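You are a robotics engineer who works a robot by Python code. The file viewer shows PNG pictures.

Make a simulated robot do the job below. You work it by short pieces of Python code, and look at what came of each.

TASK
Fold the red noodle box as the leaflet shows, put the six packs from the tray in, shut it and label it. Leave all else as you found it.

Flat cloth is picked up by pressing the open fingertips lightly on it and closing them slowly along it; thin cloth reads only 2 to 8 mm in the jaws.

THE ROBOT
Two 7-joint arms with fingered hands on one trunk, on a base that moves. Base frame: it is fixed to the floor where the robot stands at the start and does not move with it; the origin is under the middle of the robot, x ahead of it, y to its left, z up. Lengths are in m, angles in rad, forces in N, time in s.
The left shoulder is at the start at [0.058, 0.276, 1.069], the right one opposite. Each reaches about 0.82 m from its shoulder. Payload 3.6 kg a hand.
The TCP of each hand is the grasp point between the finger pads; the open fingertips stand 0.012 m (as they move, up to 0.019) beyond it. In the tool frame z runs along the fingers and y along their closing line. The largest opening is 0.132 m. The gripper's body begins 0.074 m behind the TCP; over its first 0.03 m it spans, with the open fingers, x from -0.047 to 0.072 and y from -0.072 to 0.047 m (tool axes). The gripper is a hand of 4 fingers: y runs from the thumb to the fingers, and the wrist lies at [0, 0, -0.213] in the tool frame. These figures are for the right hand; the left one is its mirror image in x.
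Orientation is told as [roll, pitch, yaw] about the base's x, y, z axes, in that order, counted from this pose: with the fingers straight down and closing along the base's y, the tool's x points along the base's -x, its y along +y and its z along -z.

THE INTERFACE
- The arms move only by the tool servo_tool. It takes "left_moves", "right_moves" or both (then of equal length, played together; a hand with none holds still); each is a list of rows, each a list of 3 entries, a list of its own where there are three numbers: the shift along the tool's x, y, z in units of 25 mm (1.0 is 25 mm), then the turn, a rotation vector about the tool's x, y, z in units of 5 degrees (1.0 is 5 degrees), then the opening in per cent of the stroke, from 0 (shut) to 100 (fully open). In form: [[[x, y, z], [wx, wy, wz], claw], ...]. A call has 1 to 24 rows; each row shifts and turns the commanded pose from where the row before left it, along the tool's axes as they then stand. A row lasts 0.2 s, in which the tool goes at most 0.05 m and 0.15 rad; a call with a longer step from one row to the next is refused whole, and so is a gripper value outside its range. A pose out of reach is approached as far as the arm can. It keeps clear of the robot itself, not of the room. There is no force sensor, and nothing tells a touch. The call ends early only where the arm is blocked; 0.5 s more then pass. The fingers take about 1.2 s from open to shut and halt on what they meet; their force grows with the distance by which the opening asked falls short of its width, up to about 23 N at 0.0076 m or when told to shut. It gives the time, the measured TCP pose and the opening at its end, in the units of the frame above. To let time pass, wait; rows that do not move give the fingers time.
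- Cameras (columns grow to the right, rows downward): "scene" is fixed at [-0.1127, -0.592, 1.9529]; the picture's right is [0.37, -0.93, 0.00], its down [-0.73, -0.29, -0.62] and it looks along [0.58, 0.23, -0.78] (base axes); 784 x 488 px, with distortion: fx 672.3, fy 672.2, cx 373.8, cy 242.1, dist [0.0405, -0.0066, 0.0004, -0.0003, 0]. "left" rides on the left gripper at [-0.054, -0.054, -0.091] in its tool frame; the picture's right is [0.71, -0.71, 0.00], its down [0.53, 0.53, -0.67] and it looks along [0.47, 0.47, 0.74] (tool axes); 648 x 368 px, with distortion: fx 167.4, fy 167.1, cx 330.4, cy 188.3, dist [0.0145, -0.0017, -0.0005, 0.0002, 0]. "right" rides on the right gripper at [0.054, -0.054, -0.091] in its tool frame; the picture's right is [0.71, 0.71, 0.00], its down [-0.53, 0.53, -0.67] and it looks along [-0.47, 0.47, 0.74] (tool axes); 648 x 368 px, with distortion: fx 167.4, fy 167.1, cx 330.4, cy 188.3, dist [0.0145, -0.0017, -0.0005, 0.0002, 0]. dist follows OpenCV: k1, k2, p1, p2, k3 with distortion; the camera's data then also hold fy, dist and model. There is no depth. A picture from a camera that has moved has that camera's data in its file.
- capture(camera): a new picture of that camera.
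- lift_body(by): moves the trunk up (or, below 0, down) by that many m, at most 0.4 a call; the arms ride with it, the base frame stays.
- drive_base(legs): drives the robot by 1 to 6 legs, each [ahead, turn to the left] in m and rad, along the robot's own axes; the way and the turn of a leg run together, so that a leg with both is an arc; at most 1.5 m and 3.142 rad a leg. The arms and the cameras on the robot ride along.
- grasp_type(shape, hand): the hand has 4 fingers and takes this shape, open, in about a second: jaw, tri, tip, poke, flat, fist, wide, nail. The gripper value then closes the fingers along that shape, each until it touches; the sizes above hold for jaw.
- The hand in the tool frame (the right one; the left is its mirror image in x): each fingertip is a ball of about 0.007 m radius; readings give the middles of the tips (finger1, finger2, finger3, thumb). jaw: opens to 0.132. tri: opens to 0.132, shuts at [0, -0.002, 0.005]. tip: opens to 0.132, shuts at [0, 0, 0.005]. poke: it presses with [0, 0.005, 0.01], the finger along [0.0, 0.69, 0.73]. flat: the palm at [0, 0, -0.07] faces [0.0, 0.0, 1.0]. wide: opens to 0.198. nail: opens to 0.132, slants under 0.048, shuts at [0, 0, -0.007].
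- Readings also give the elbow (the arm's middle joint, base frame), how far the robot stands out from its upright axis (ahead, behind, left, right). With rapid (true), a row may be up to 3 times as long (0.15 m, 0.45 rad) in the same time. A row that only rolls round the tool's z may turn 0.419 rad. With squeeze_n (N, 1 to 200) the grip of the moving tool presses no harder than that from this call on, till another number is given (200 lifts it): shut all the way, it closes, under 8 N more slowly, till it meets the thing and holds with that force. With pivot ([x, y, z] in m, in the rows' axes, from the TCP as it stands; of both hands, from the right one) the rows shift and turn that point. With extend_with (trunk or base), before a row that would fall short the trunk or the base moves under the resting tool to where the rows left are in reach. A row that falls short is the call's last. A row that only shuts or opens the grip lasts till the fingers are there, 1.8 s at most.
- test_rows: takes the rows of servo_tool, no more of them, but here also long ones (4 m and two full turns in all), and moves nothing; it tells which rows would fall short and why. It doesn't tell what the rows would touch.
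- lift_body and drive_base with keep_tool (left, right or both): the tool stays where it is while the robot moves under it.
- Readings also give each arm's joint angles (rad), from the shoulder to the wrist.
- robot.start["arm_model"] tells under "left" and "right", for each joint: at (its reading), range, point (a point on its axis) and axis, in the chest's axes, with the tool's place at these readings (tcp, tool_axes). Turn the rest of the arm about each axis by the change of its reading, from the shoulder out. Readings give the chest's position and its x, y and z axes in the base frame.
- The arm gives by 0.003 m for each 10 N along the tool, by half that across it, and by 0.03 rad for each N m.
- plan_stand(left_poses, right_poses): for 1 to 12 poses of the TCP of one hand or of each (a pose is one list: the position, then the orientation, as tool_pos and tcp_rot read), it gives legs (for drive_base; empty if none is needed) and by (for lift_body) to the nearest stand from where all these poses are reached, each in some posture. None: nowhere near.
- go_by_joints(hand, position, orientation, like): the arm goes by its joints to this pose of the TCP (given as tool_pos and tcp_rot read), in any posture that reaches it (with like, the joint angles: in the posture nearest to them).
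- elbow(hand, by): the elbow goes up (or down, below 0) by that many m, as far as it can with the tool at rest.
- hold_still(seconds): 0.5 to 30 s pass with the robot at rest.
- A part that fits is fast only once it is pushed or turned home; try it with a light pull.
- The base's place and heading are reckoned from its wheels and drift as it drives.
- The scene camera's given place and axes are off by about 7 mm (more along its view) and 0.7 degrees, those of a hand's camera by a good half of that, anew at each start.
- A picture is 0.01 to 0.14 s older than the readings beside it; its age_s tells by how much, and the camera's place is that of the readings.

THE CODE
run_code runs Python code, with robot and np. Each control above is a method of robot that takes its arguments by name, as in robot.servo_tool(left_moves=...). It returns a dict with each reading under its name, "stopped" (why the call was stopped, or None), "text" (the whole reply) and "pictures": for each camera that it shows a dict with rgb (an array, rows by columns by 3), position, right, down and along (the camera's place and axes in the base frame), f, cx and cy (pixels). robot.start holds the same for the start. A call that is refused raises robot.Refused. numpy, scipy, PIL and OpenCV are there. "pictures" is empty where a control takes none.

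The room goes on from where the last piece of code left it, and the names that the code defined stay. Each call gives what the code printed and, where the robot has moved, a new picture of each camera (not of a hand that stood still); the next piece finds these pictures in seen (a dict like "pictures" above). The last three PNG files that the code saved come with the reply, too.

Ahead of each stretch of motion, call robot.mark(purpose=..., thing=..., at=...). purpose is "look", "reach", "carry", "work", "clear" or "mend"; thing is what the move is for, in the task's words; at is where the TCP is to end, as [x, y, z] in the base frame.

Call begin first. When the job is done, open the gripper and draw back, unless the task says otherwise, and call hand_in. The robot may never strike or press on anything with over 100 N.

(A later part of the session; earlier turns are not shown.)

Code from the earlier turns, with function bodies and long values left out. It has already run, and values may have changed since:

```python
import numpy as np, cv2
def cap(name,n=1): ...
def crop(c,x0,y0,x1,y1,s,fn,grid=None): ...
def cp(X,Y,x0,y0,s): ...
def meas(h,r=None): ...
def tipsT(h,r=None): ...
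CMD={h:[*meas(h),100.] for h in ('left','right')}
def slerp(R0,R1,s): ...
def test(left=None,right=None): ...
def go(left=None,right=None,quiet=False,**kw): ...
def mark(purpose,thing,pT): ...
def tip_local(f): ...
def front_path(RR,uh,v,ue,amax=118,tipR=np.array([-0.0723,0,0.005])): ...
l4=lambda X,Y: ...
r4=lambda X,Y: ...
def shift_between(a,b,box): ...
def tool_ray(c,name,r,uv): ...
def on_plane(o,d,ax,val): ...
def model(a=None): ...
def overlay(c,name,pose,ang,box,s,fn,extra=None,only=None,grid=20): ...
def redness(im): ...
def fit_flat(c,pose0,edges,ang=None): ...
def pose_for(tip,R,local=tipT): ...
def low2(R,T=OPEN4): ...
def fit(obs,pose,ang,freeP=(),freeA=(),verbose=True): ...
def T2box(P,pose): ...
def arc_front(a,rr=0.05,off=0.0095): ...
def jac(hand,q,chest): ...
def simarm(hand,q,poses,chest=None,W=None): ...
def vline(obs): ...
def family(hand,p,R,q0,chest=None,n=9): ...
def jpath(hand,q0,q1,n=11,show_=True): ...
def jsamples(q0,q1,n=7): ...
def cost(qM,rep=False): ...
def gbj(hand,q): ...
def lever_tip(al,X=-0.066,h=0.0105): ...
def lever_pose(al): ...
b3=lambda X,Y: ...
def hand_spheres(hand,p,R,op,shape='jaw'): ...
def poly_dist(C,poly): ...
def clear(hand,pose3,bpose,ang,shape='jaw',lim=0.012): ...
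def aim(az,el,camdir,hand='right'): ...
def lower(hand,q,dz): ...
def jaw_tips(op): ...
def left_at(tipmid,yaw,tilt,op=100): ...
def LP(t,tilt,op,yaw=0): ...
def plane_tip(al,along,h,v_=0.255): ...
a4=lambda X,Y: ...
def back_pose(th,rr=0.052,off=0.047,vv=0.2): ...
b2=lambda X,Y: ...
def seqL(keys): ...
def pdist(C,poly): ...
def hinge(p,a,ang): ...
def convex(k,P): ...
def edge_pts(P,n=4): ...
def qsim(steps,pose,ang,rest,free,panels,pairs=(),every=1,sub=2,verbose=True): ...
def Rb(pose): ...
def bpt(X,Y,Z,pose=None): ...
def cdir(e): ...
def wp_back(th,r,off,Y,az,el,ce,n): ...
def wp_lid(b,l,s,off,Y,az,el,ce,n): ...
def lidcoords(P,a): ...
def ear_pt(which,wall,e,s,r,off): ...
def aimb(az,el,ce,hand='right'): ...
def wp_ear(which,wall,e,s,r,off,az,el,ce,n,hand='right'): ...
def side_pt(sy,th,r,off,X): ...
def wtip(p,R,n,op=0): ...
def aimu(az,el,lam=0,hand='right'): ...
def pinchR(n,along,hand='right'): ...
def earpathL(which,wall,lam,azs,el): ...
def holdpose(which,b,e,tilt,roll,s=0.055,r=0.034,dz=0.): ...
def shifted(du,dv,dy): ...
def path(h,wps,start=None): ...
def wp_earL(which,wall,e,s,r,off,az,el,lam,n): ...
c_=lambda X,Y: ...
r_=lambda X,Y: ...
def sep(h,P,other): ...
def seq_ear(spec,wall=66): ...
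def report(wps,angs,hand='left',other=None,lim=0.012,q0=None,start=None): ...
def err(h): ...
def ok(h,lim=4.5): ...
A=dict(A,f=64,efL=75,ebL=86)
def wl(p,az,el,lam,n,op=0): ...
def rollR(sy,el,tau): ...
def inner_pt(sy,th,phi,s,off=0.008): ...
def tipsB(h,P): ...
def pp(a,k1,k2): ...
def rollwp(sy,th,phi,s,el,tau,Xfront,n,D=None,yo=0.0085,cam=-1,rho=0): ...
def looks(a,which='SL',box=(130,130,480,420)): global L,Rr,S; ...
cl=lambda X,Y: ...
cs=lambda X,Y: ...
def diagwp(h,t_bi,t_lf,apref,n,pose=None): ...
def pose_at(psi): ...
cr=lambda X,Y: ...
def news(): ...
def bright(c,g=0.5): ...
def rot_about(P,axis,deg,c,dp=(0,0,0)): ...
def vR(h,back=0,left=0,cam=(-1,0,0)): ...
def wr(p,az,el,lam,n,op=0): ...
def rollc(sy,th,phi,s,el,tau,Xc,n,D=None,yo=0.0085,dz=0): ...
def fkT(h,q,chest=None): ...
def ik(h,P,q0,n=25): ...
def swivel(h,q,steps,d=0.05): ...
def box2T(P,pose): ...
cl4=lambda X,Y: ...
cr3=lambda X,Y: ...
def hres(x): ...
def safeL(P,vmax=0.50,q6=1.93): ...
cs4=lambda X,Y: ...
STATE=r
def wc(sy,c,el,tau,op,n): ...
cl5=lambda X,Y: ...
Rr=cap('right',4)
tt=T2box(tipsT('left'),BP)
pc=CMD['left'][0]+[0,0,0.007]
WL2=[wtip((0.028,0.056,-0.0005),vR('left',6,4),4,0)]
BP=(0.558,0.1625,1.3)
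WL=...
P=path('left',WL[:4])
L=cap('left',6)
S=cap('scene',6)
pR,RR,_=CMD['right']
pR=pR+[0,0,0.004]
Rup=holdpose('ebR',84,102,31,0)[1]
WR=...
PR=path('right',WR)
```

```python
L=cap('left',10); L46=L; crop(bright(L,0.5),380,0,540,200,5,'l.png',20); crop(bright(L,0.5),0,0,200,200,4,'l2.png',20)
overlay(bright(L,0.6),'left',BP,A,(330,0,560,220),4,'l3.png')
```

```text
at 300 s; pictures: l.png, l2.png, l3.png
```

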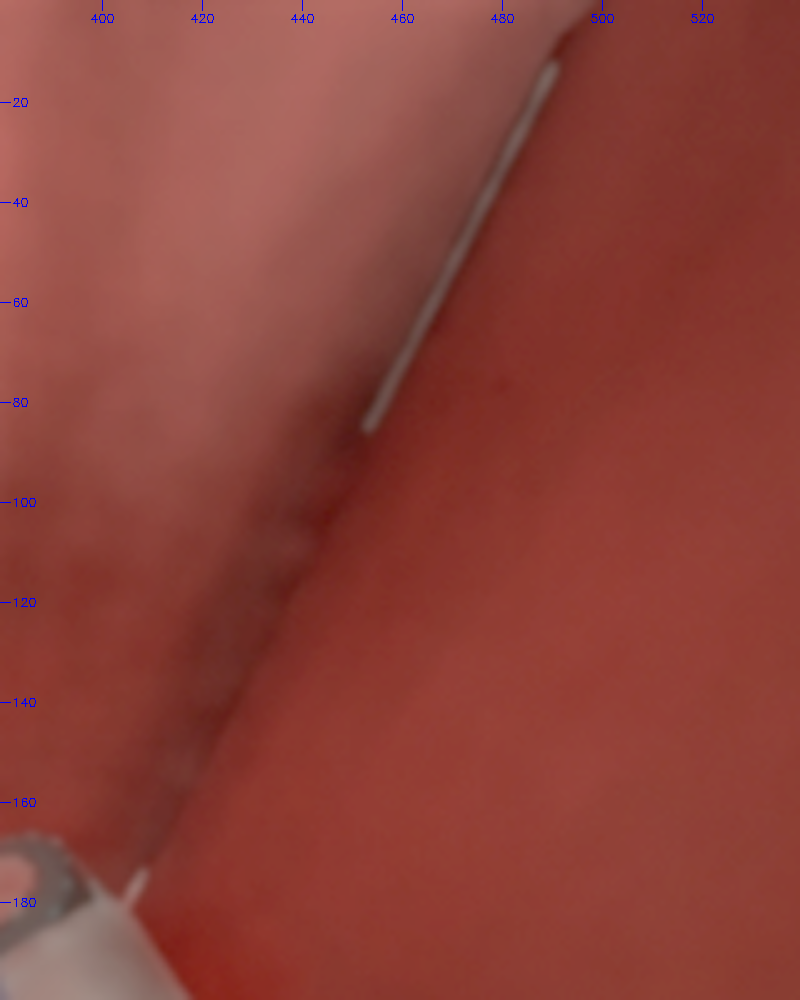

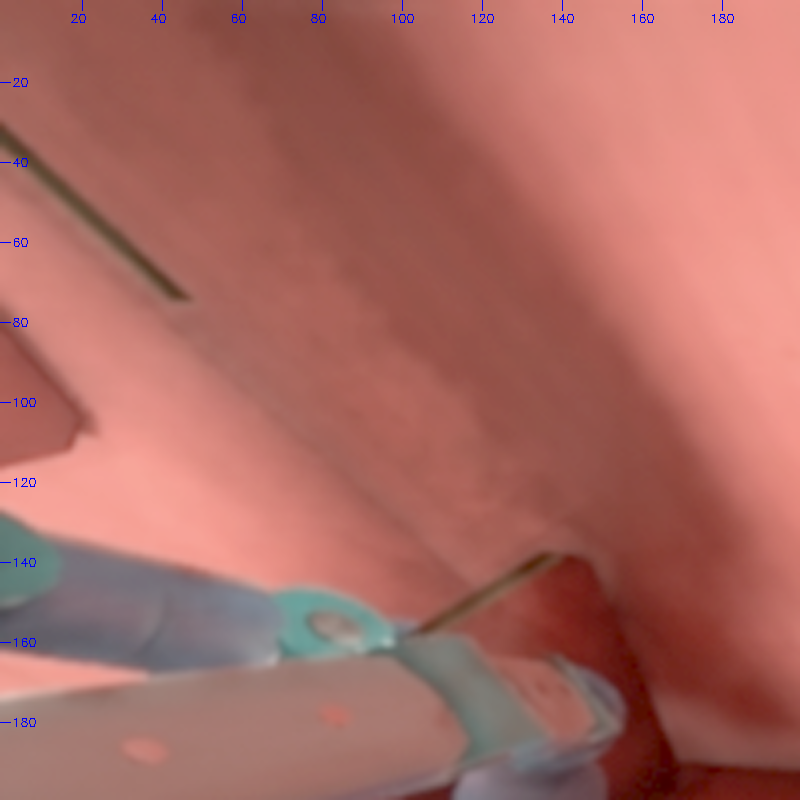

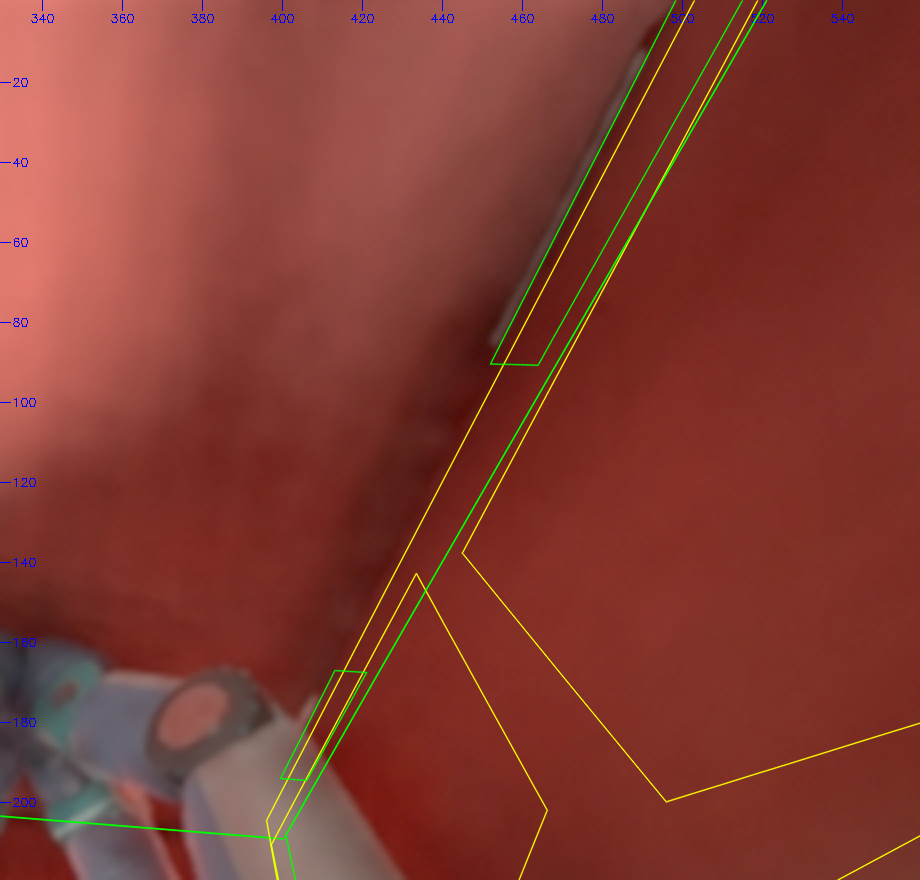

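```python
mark('clear','right back ear of the box',PR[-1][0])
go(None,PR,quiet=True); news(); ok('right'); ok('left',14)
L47=cap('left',6); crop(bright(L47,0.5),380,0,540,200,5,'l2.png',20)
WL2=[wtip((0.030,0.054,0.002),vR('left',4,4),3,0)]
P=path('left',WL2)
if safeL(P,0.475):
    mark('work','lid of the box',WL2[-1][0])
    go(P,None,quiet=True); news(); ok('left',14)
S=cap('scene',4); L=cap('left',6); Rr=cap('right',4)
crop(bright(L,0.5),380,0,540,200,5,'l.png',20); overlay(S,'scene',BP,dict(A,b=84,l=3),(130,100,480,420),3,'s.png')
```

```text
right err [-3.1 -1.8  1.5] [-0.1 -0.4  0.1]
left err [ 1.4  0.7 11.4] [-0.1 -0.5 -0.2]
left elbow v max 0.388 end 0.377 |q6| max 1.58 q end [ 0.54  0.06 -0.65  1.19  0.48 -1.58 -0.2 ] OK
left err [ 1.4 -1.2  7.3] [-0.2 -0.4  0. ]
at 305 s; pictures: scene, right, left, l2.png, l.png, s.png
```

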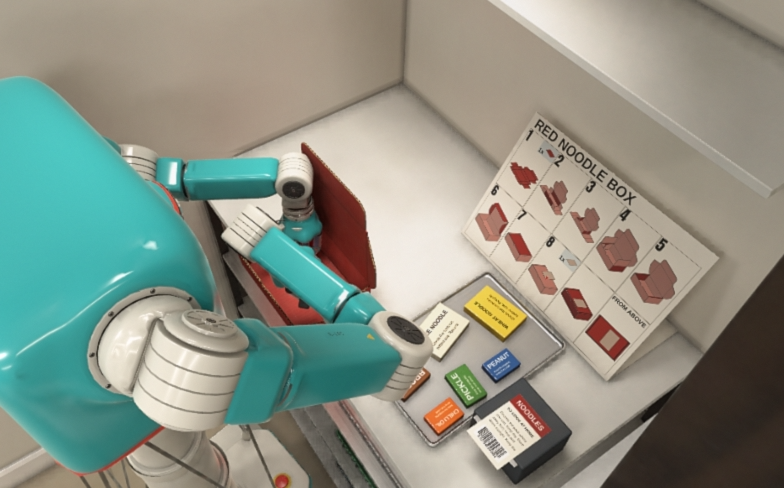

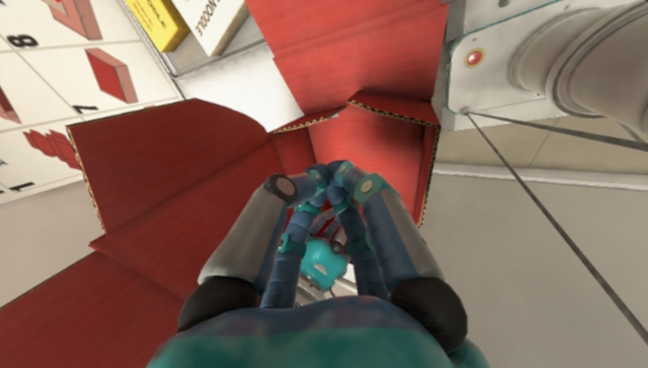

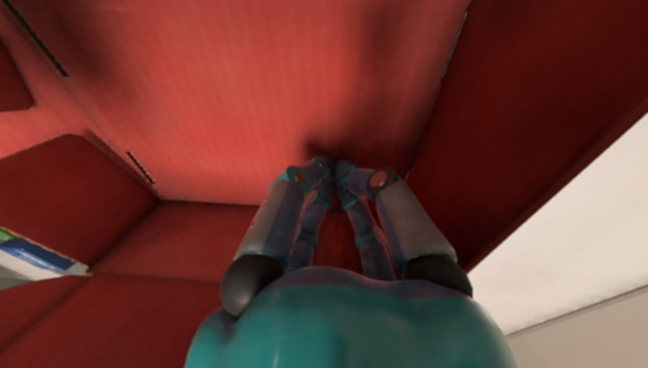

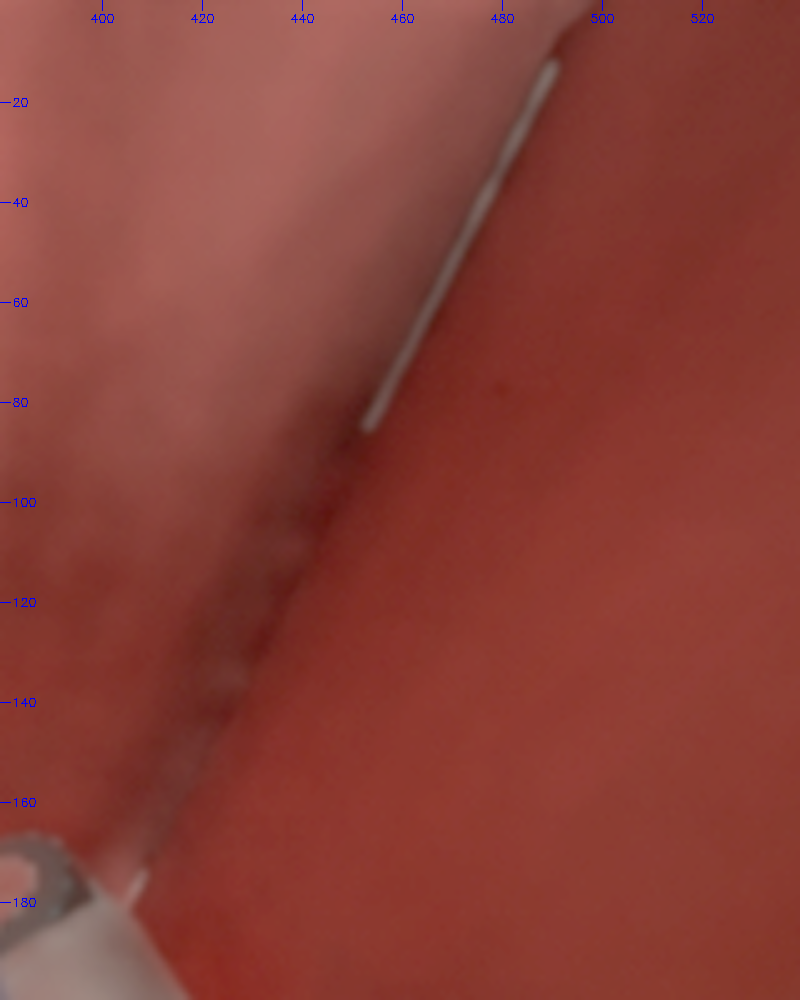

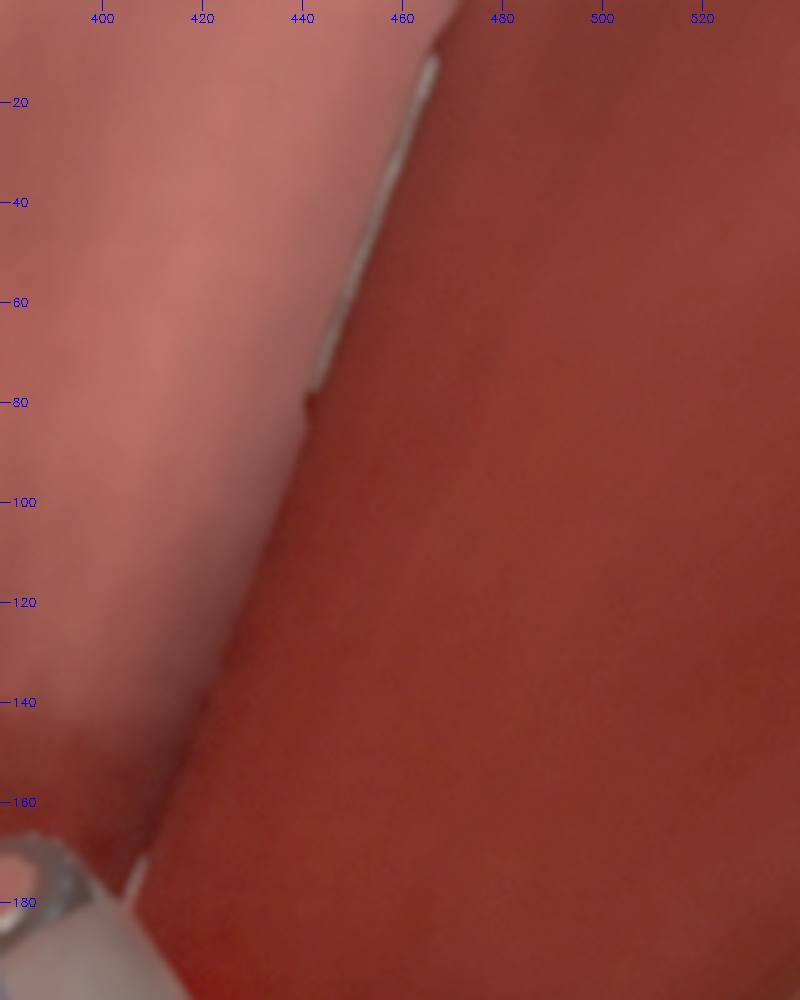

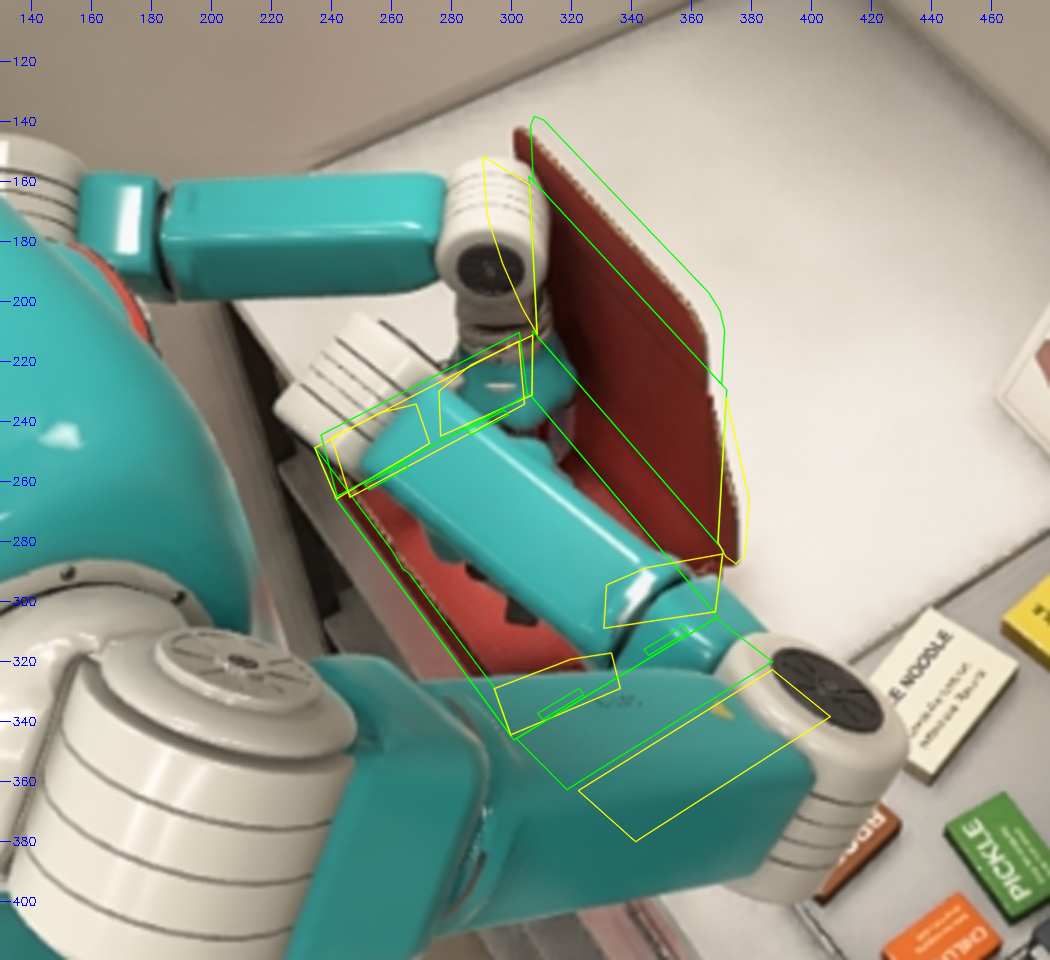

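```python
import inspect
print(BP,A)
looks(A,'SLR')
```

```text
(0.558, 0.1625, 1.3) {'f': 85, 'b': 91, 'l': 14, 'dR': 22, 'ebR': 112, 'efR': 78, 'oR': 24, 'iR': np.float64(1.465077609703947), 'efL': 90, 'ebL': 90, 'oL': 90, 'iL': 180}
at 305 s; pictures: s.png, l.png, r.png
```

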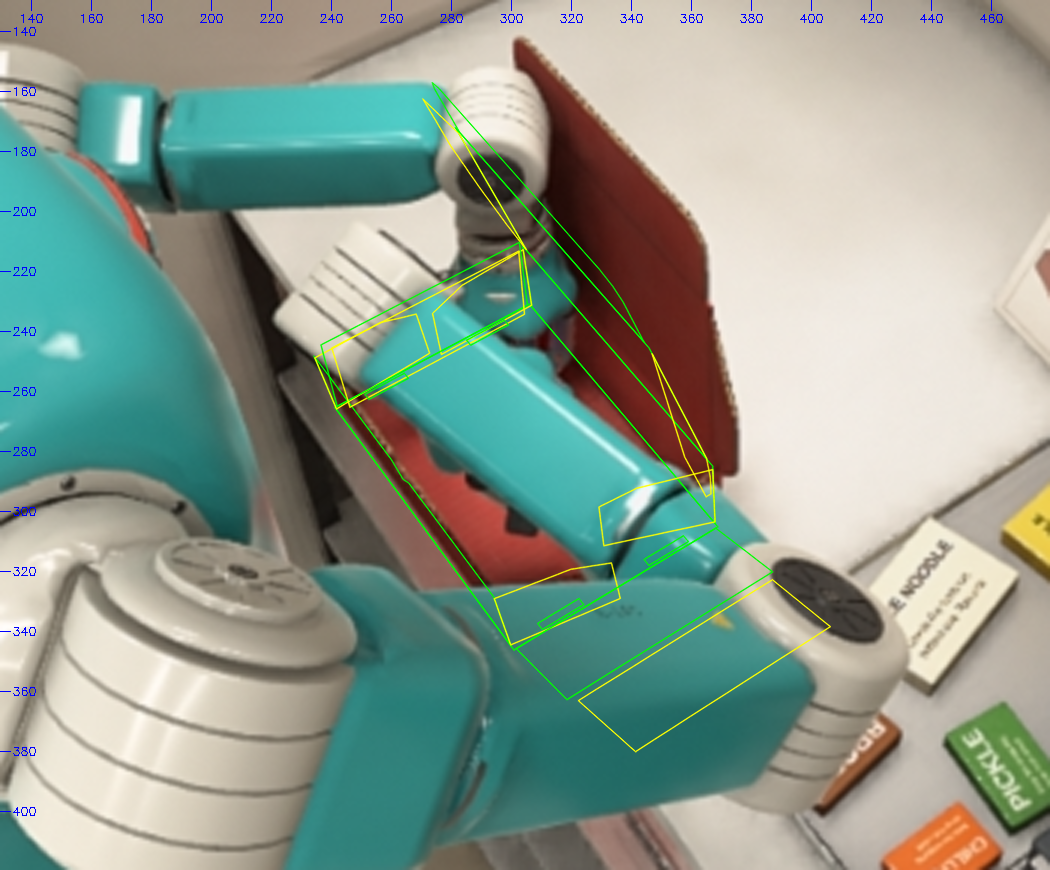

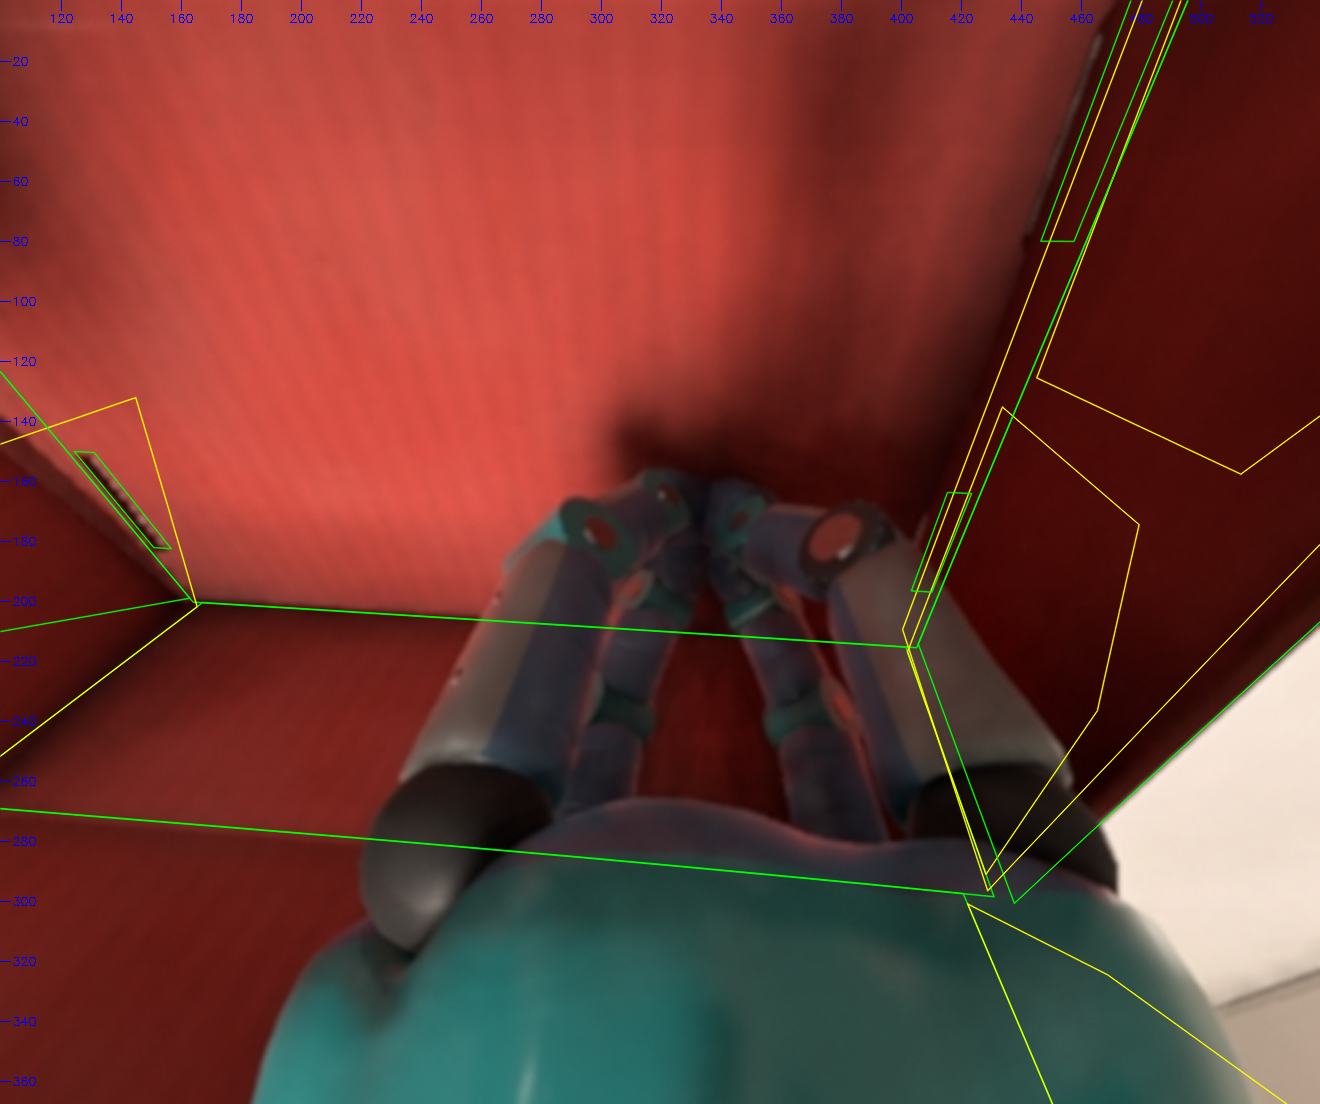

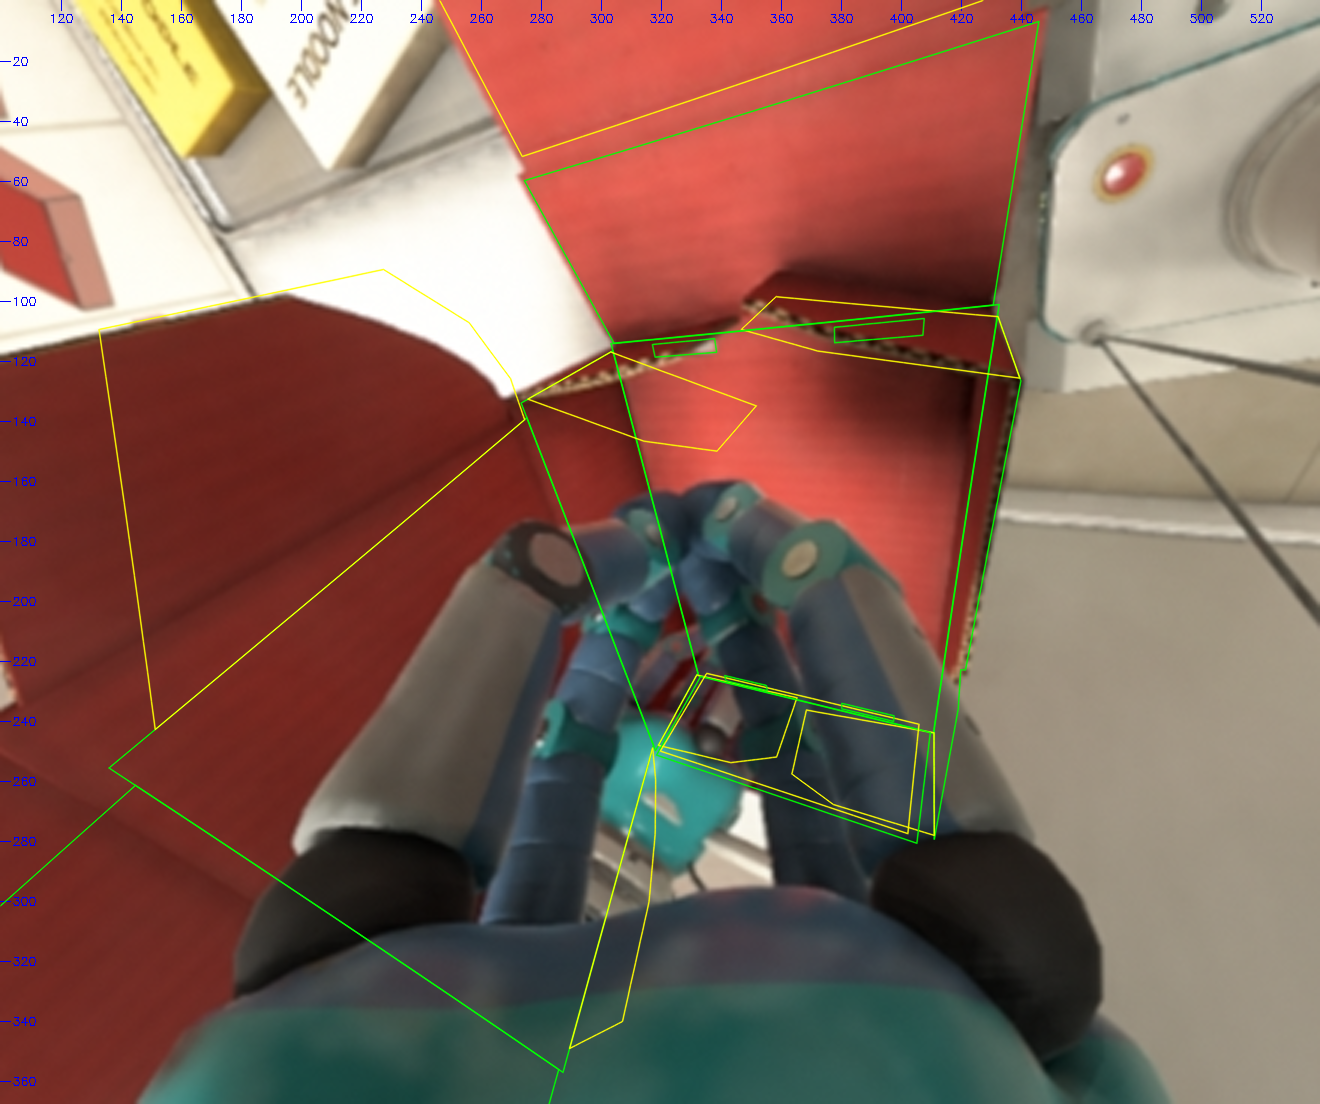

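```python
crop(bright(Rr,0.7),0,0,648,368,2,'r.png',20); crop(S,200,100,520,380,4,'s.png',20); crop(bright(L,0.6),0,0,648,368,2,'l.png',20)
for h in ('left','right'):
    print(h,T2box(meas(h)[0],BP).round(4),err(h), np.round(STATE[h+'_joint angles'],2), CMD[h][2])
```

```text
left [0.0317 0.0531 0.0143] (array([ 1.39736565, -1.1798742 ,  7.32427092]), array([-0.20035468, -0.4211163 ,  0.01392514])) [ 0.54  0.08 -0.64  1.23  0.48 -1.6  -0.19] 0.0
right [-0.0207 -0.0985  0.1283] (array([-0.73236551, -0.55082073,  0.3       ]), array([-0.09506081, -0.37286021,  0.12060841])) [ 0.82  0.33 -1.34  1.97  0.45 -1.89 -0.42] 0.0
at 305 s; pictures: r.png, s.png, l.png
```

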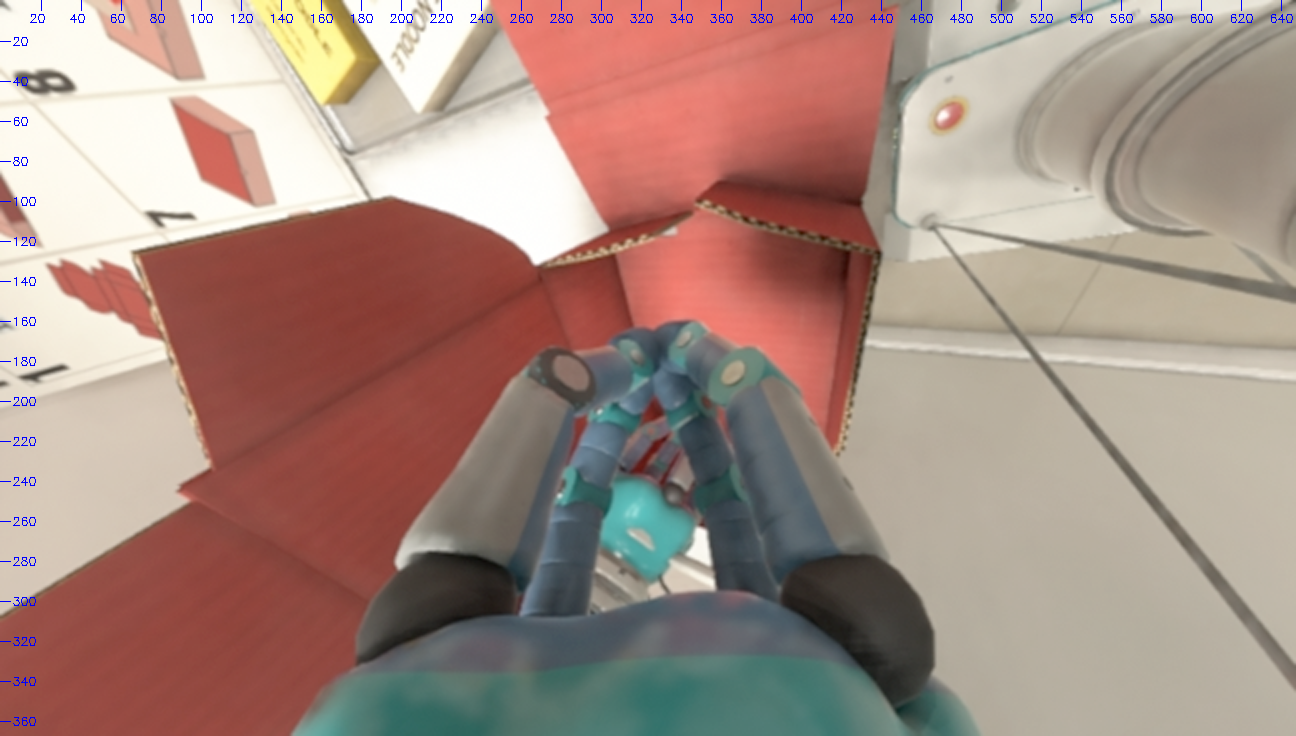

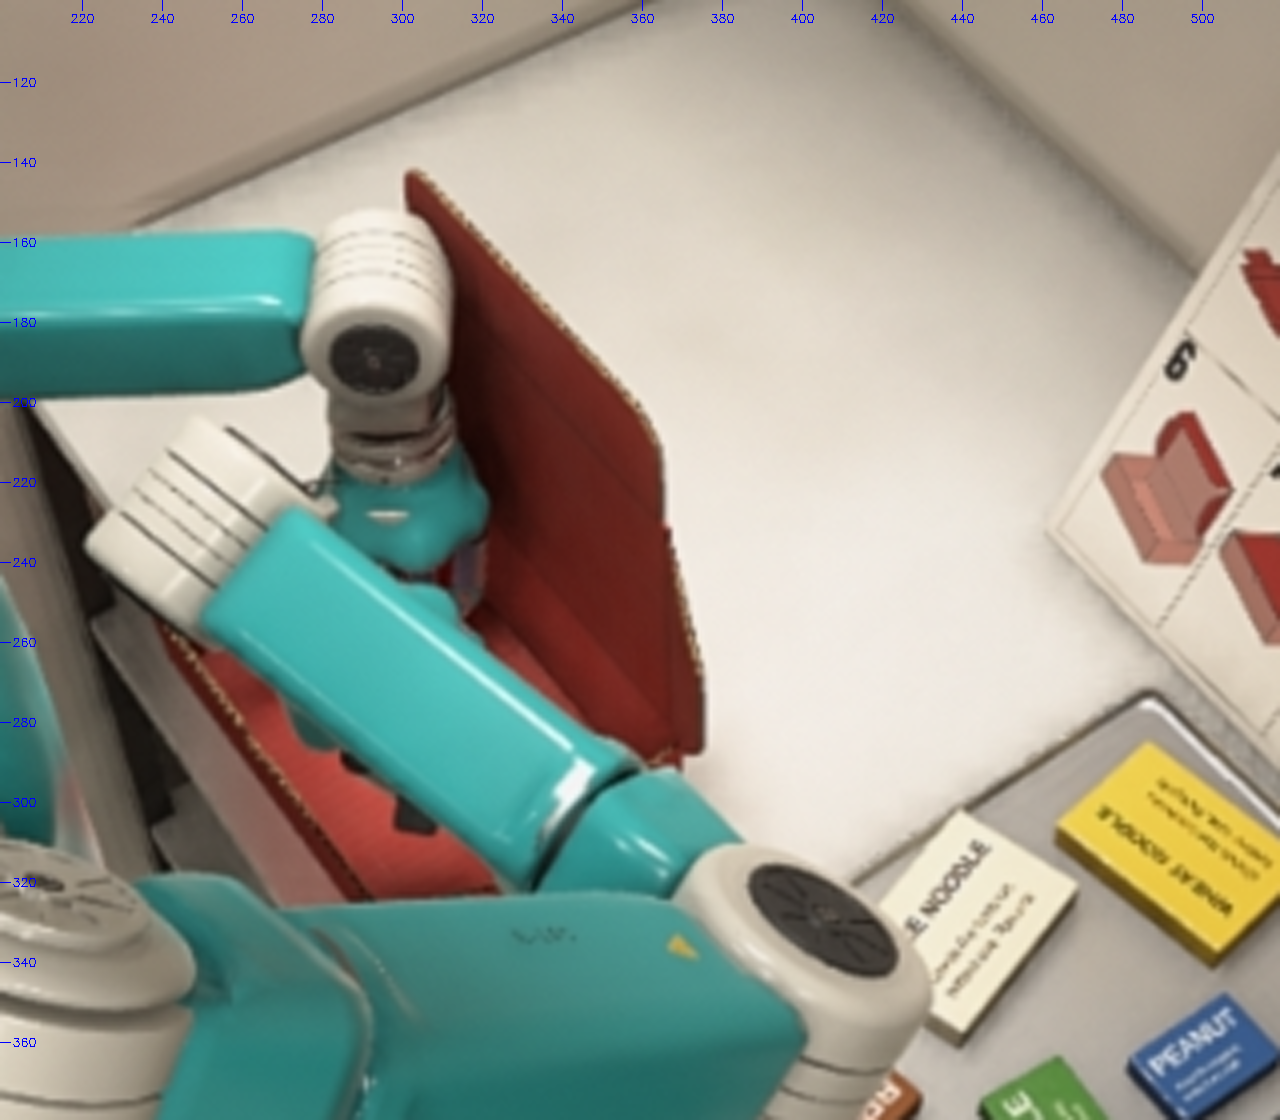

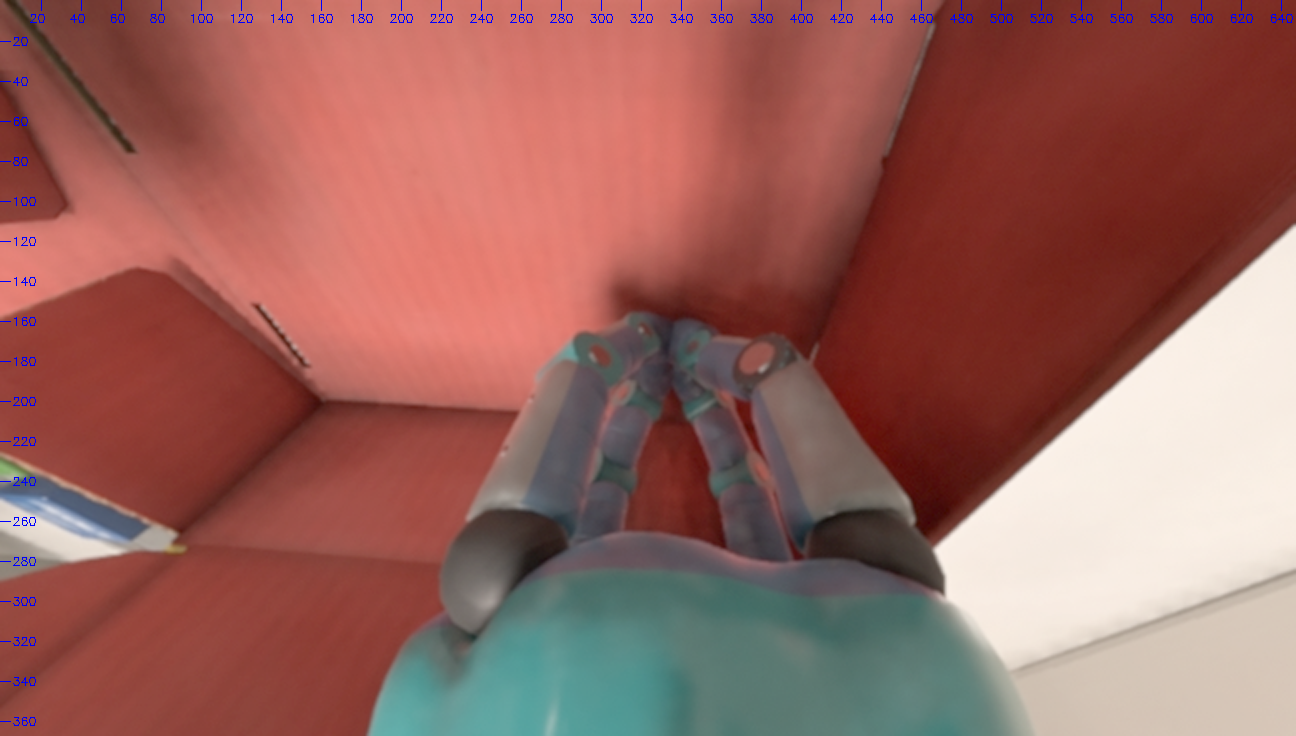

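```python
c2=lambda X,Y:cp(X,Y,0,0,2)
obs=[(Rr,'right','base',1,c2(610,231)),(Rr,'right','base',0,c2(863,206)),(Rr,'right','b',1,c2(538,266)),(Rr,'right','f',1,c2(881,253)),
 (Rr,'right','oR',2,c2(546,118)),(Rr,'right','dR',4,c2(133,253)),(Rr,'right','dR',3,c2(392,198)),(Rr,'right','l',1,c2(178,491)),
 (Rr,'right','efR',2,c2(695,205)),(Rr,'right','efR',1,c2(720,182)),(Rr,'right','ebR',2,c2(692,211)),
 (L,'left','base',1,c2(322,401)),(L,'left','ebR',1,c2(170,273)),(L,'left','efR',1,c2(68,210)),
 (S,'scene','l',1,cp(670,528,200,100,4)),(S,'scene','dR',4,cp(702,668,200,100,4)),(S,'scene','dR',3,cp(704,750,200,100,4))]
A0=dict(A); A0.update(b=86,l=3,ebR=85)
p,a=fit(obs,list(BP)+[0,0],A0,(0,1,2),('f','b','l','dR','efR','ebR','oR'))
a['iR']=0
A=dict(a); BP=tuple(p[:3])
looks(A,'SLR')
for th,phi in ((78,12),(88,40),(90,64),(90,90),(90,118),(90,140)):
    aa=dict(A); aa.update(oR=th,iR=phi); print(th,phi,round(pp(aa,'iR','dR')*1000,1),round(pp(aa,'iR','l')*1000,1),round(pp(aa,'oR','dR')*1000,1))
```

```text
pose [0.5582 0.1629 1.3821 0.     0.    ] {'f': 84.3, 'b': 93.4, 'l': -7.3, 'dR': 20.4, 'efR': 72.3, 'ebR': 76.6, 'oR': 23.9} res 7.5
78 12 0.0 24.0 13.7
88 40 0.1 4.0 6.5
90 64 0.6 3.1 5.3
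90 90 0.9 2.8 5.3
90 118 1.2 2.5 5.3
90 140 1.4 2.4 5.3
at 305 s; pictures: s.png, l.png, r.png
```

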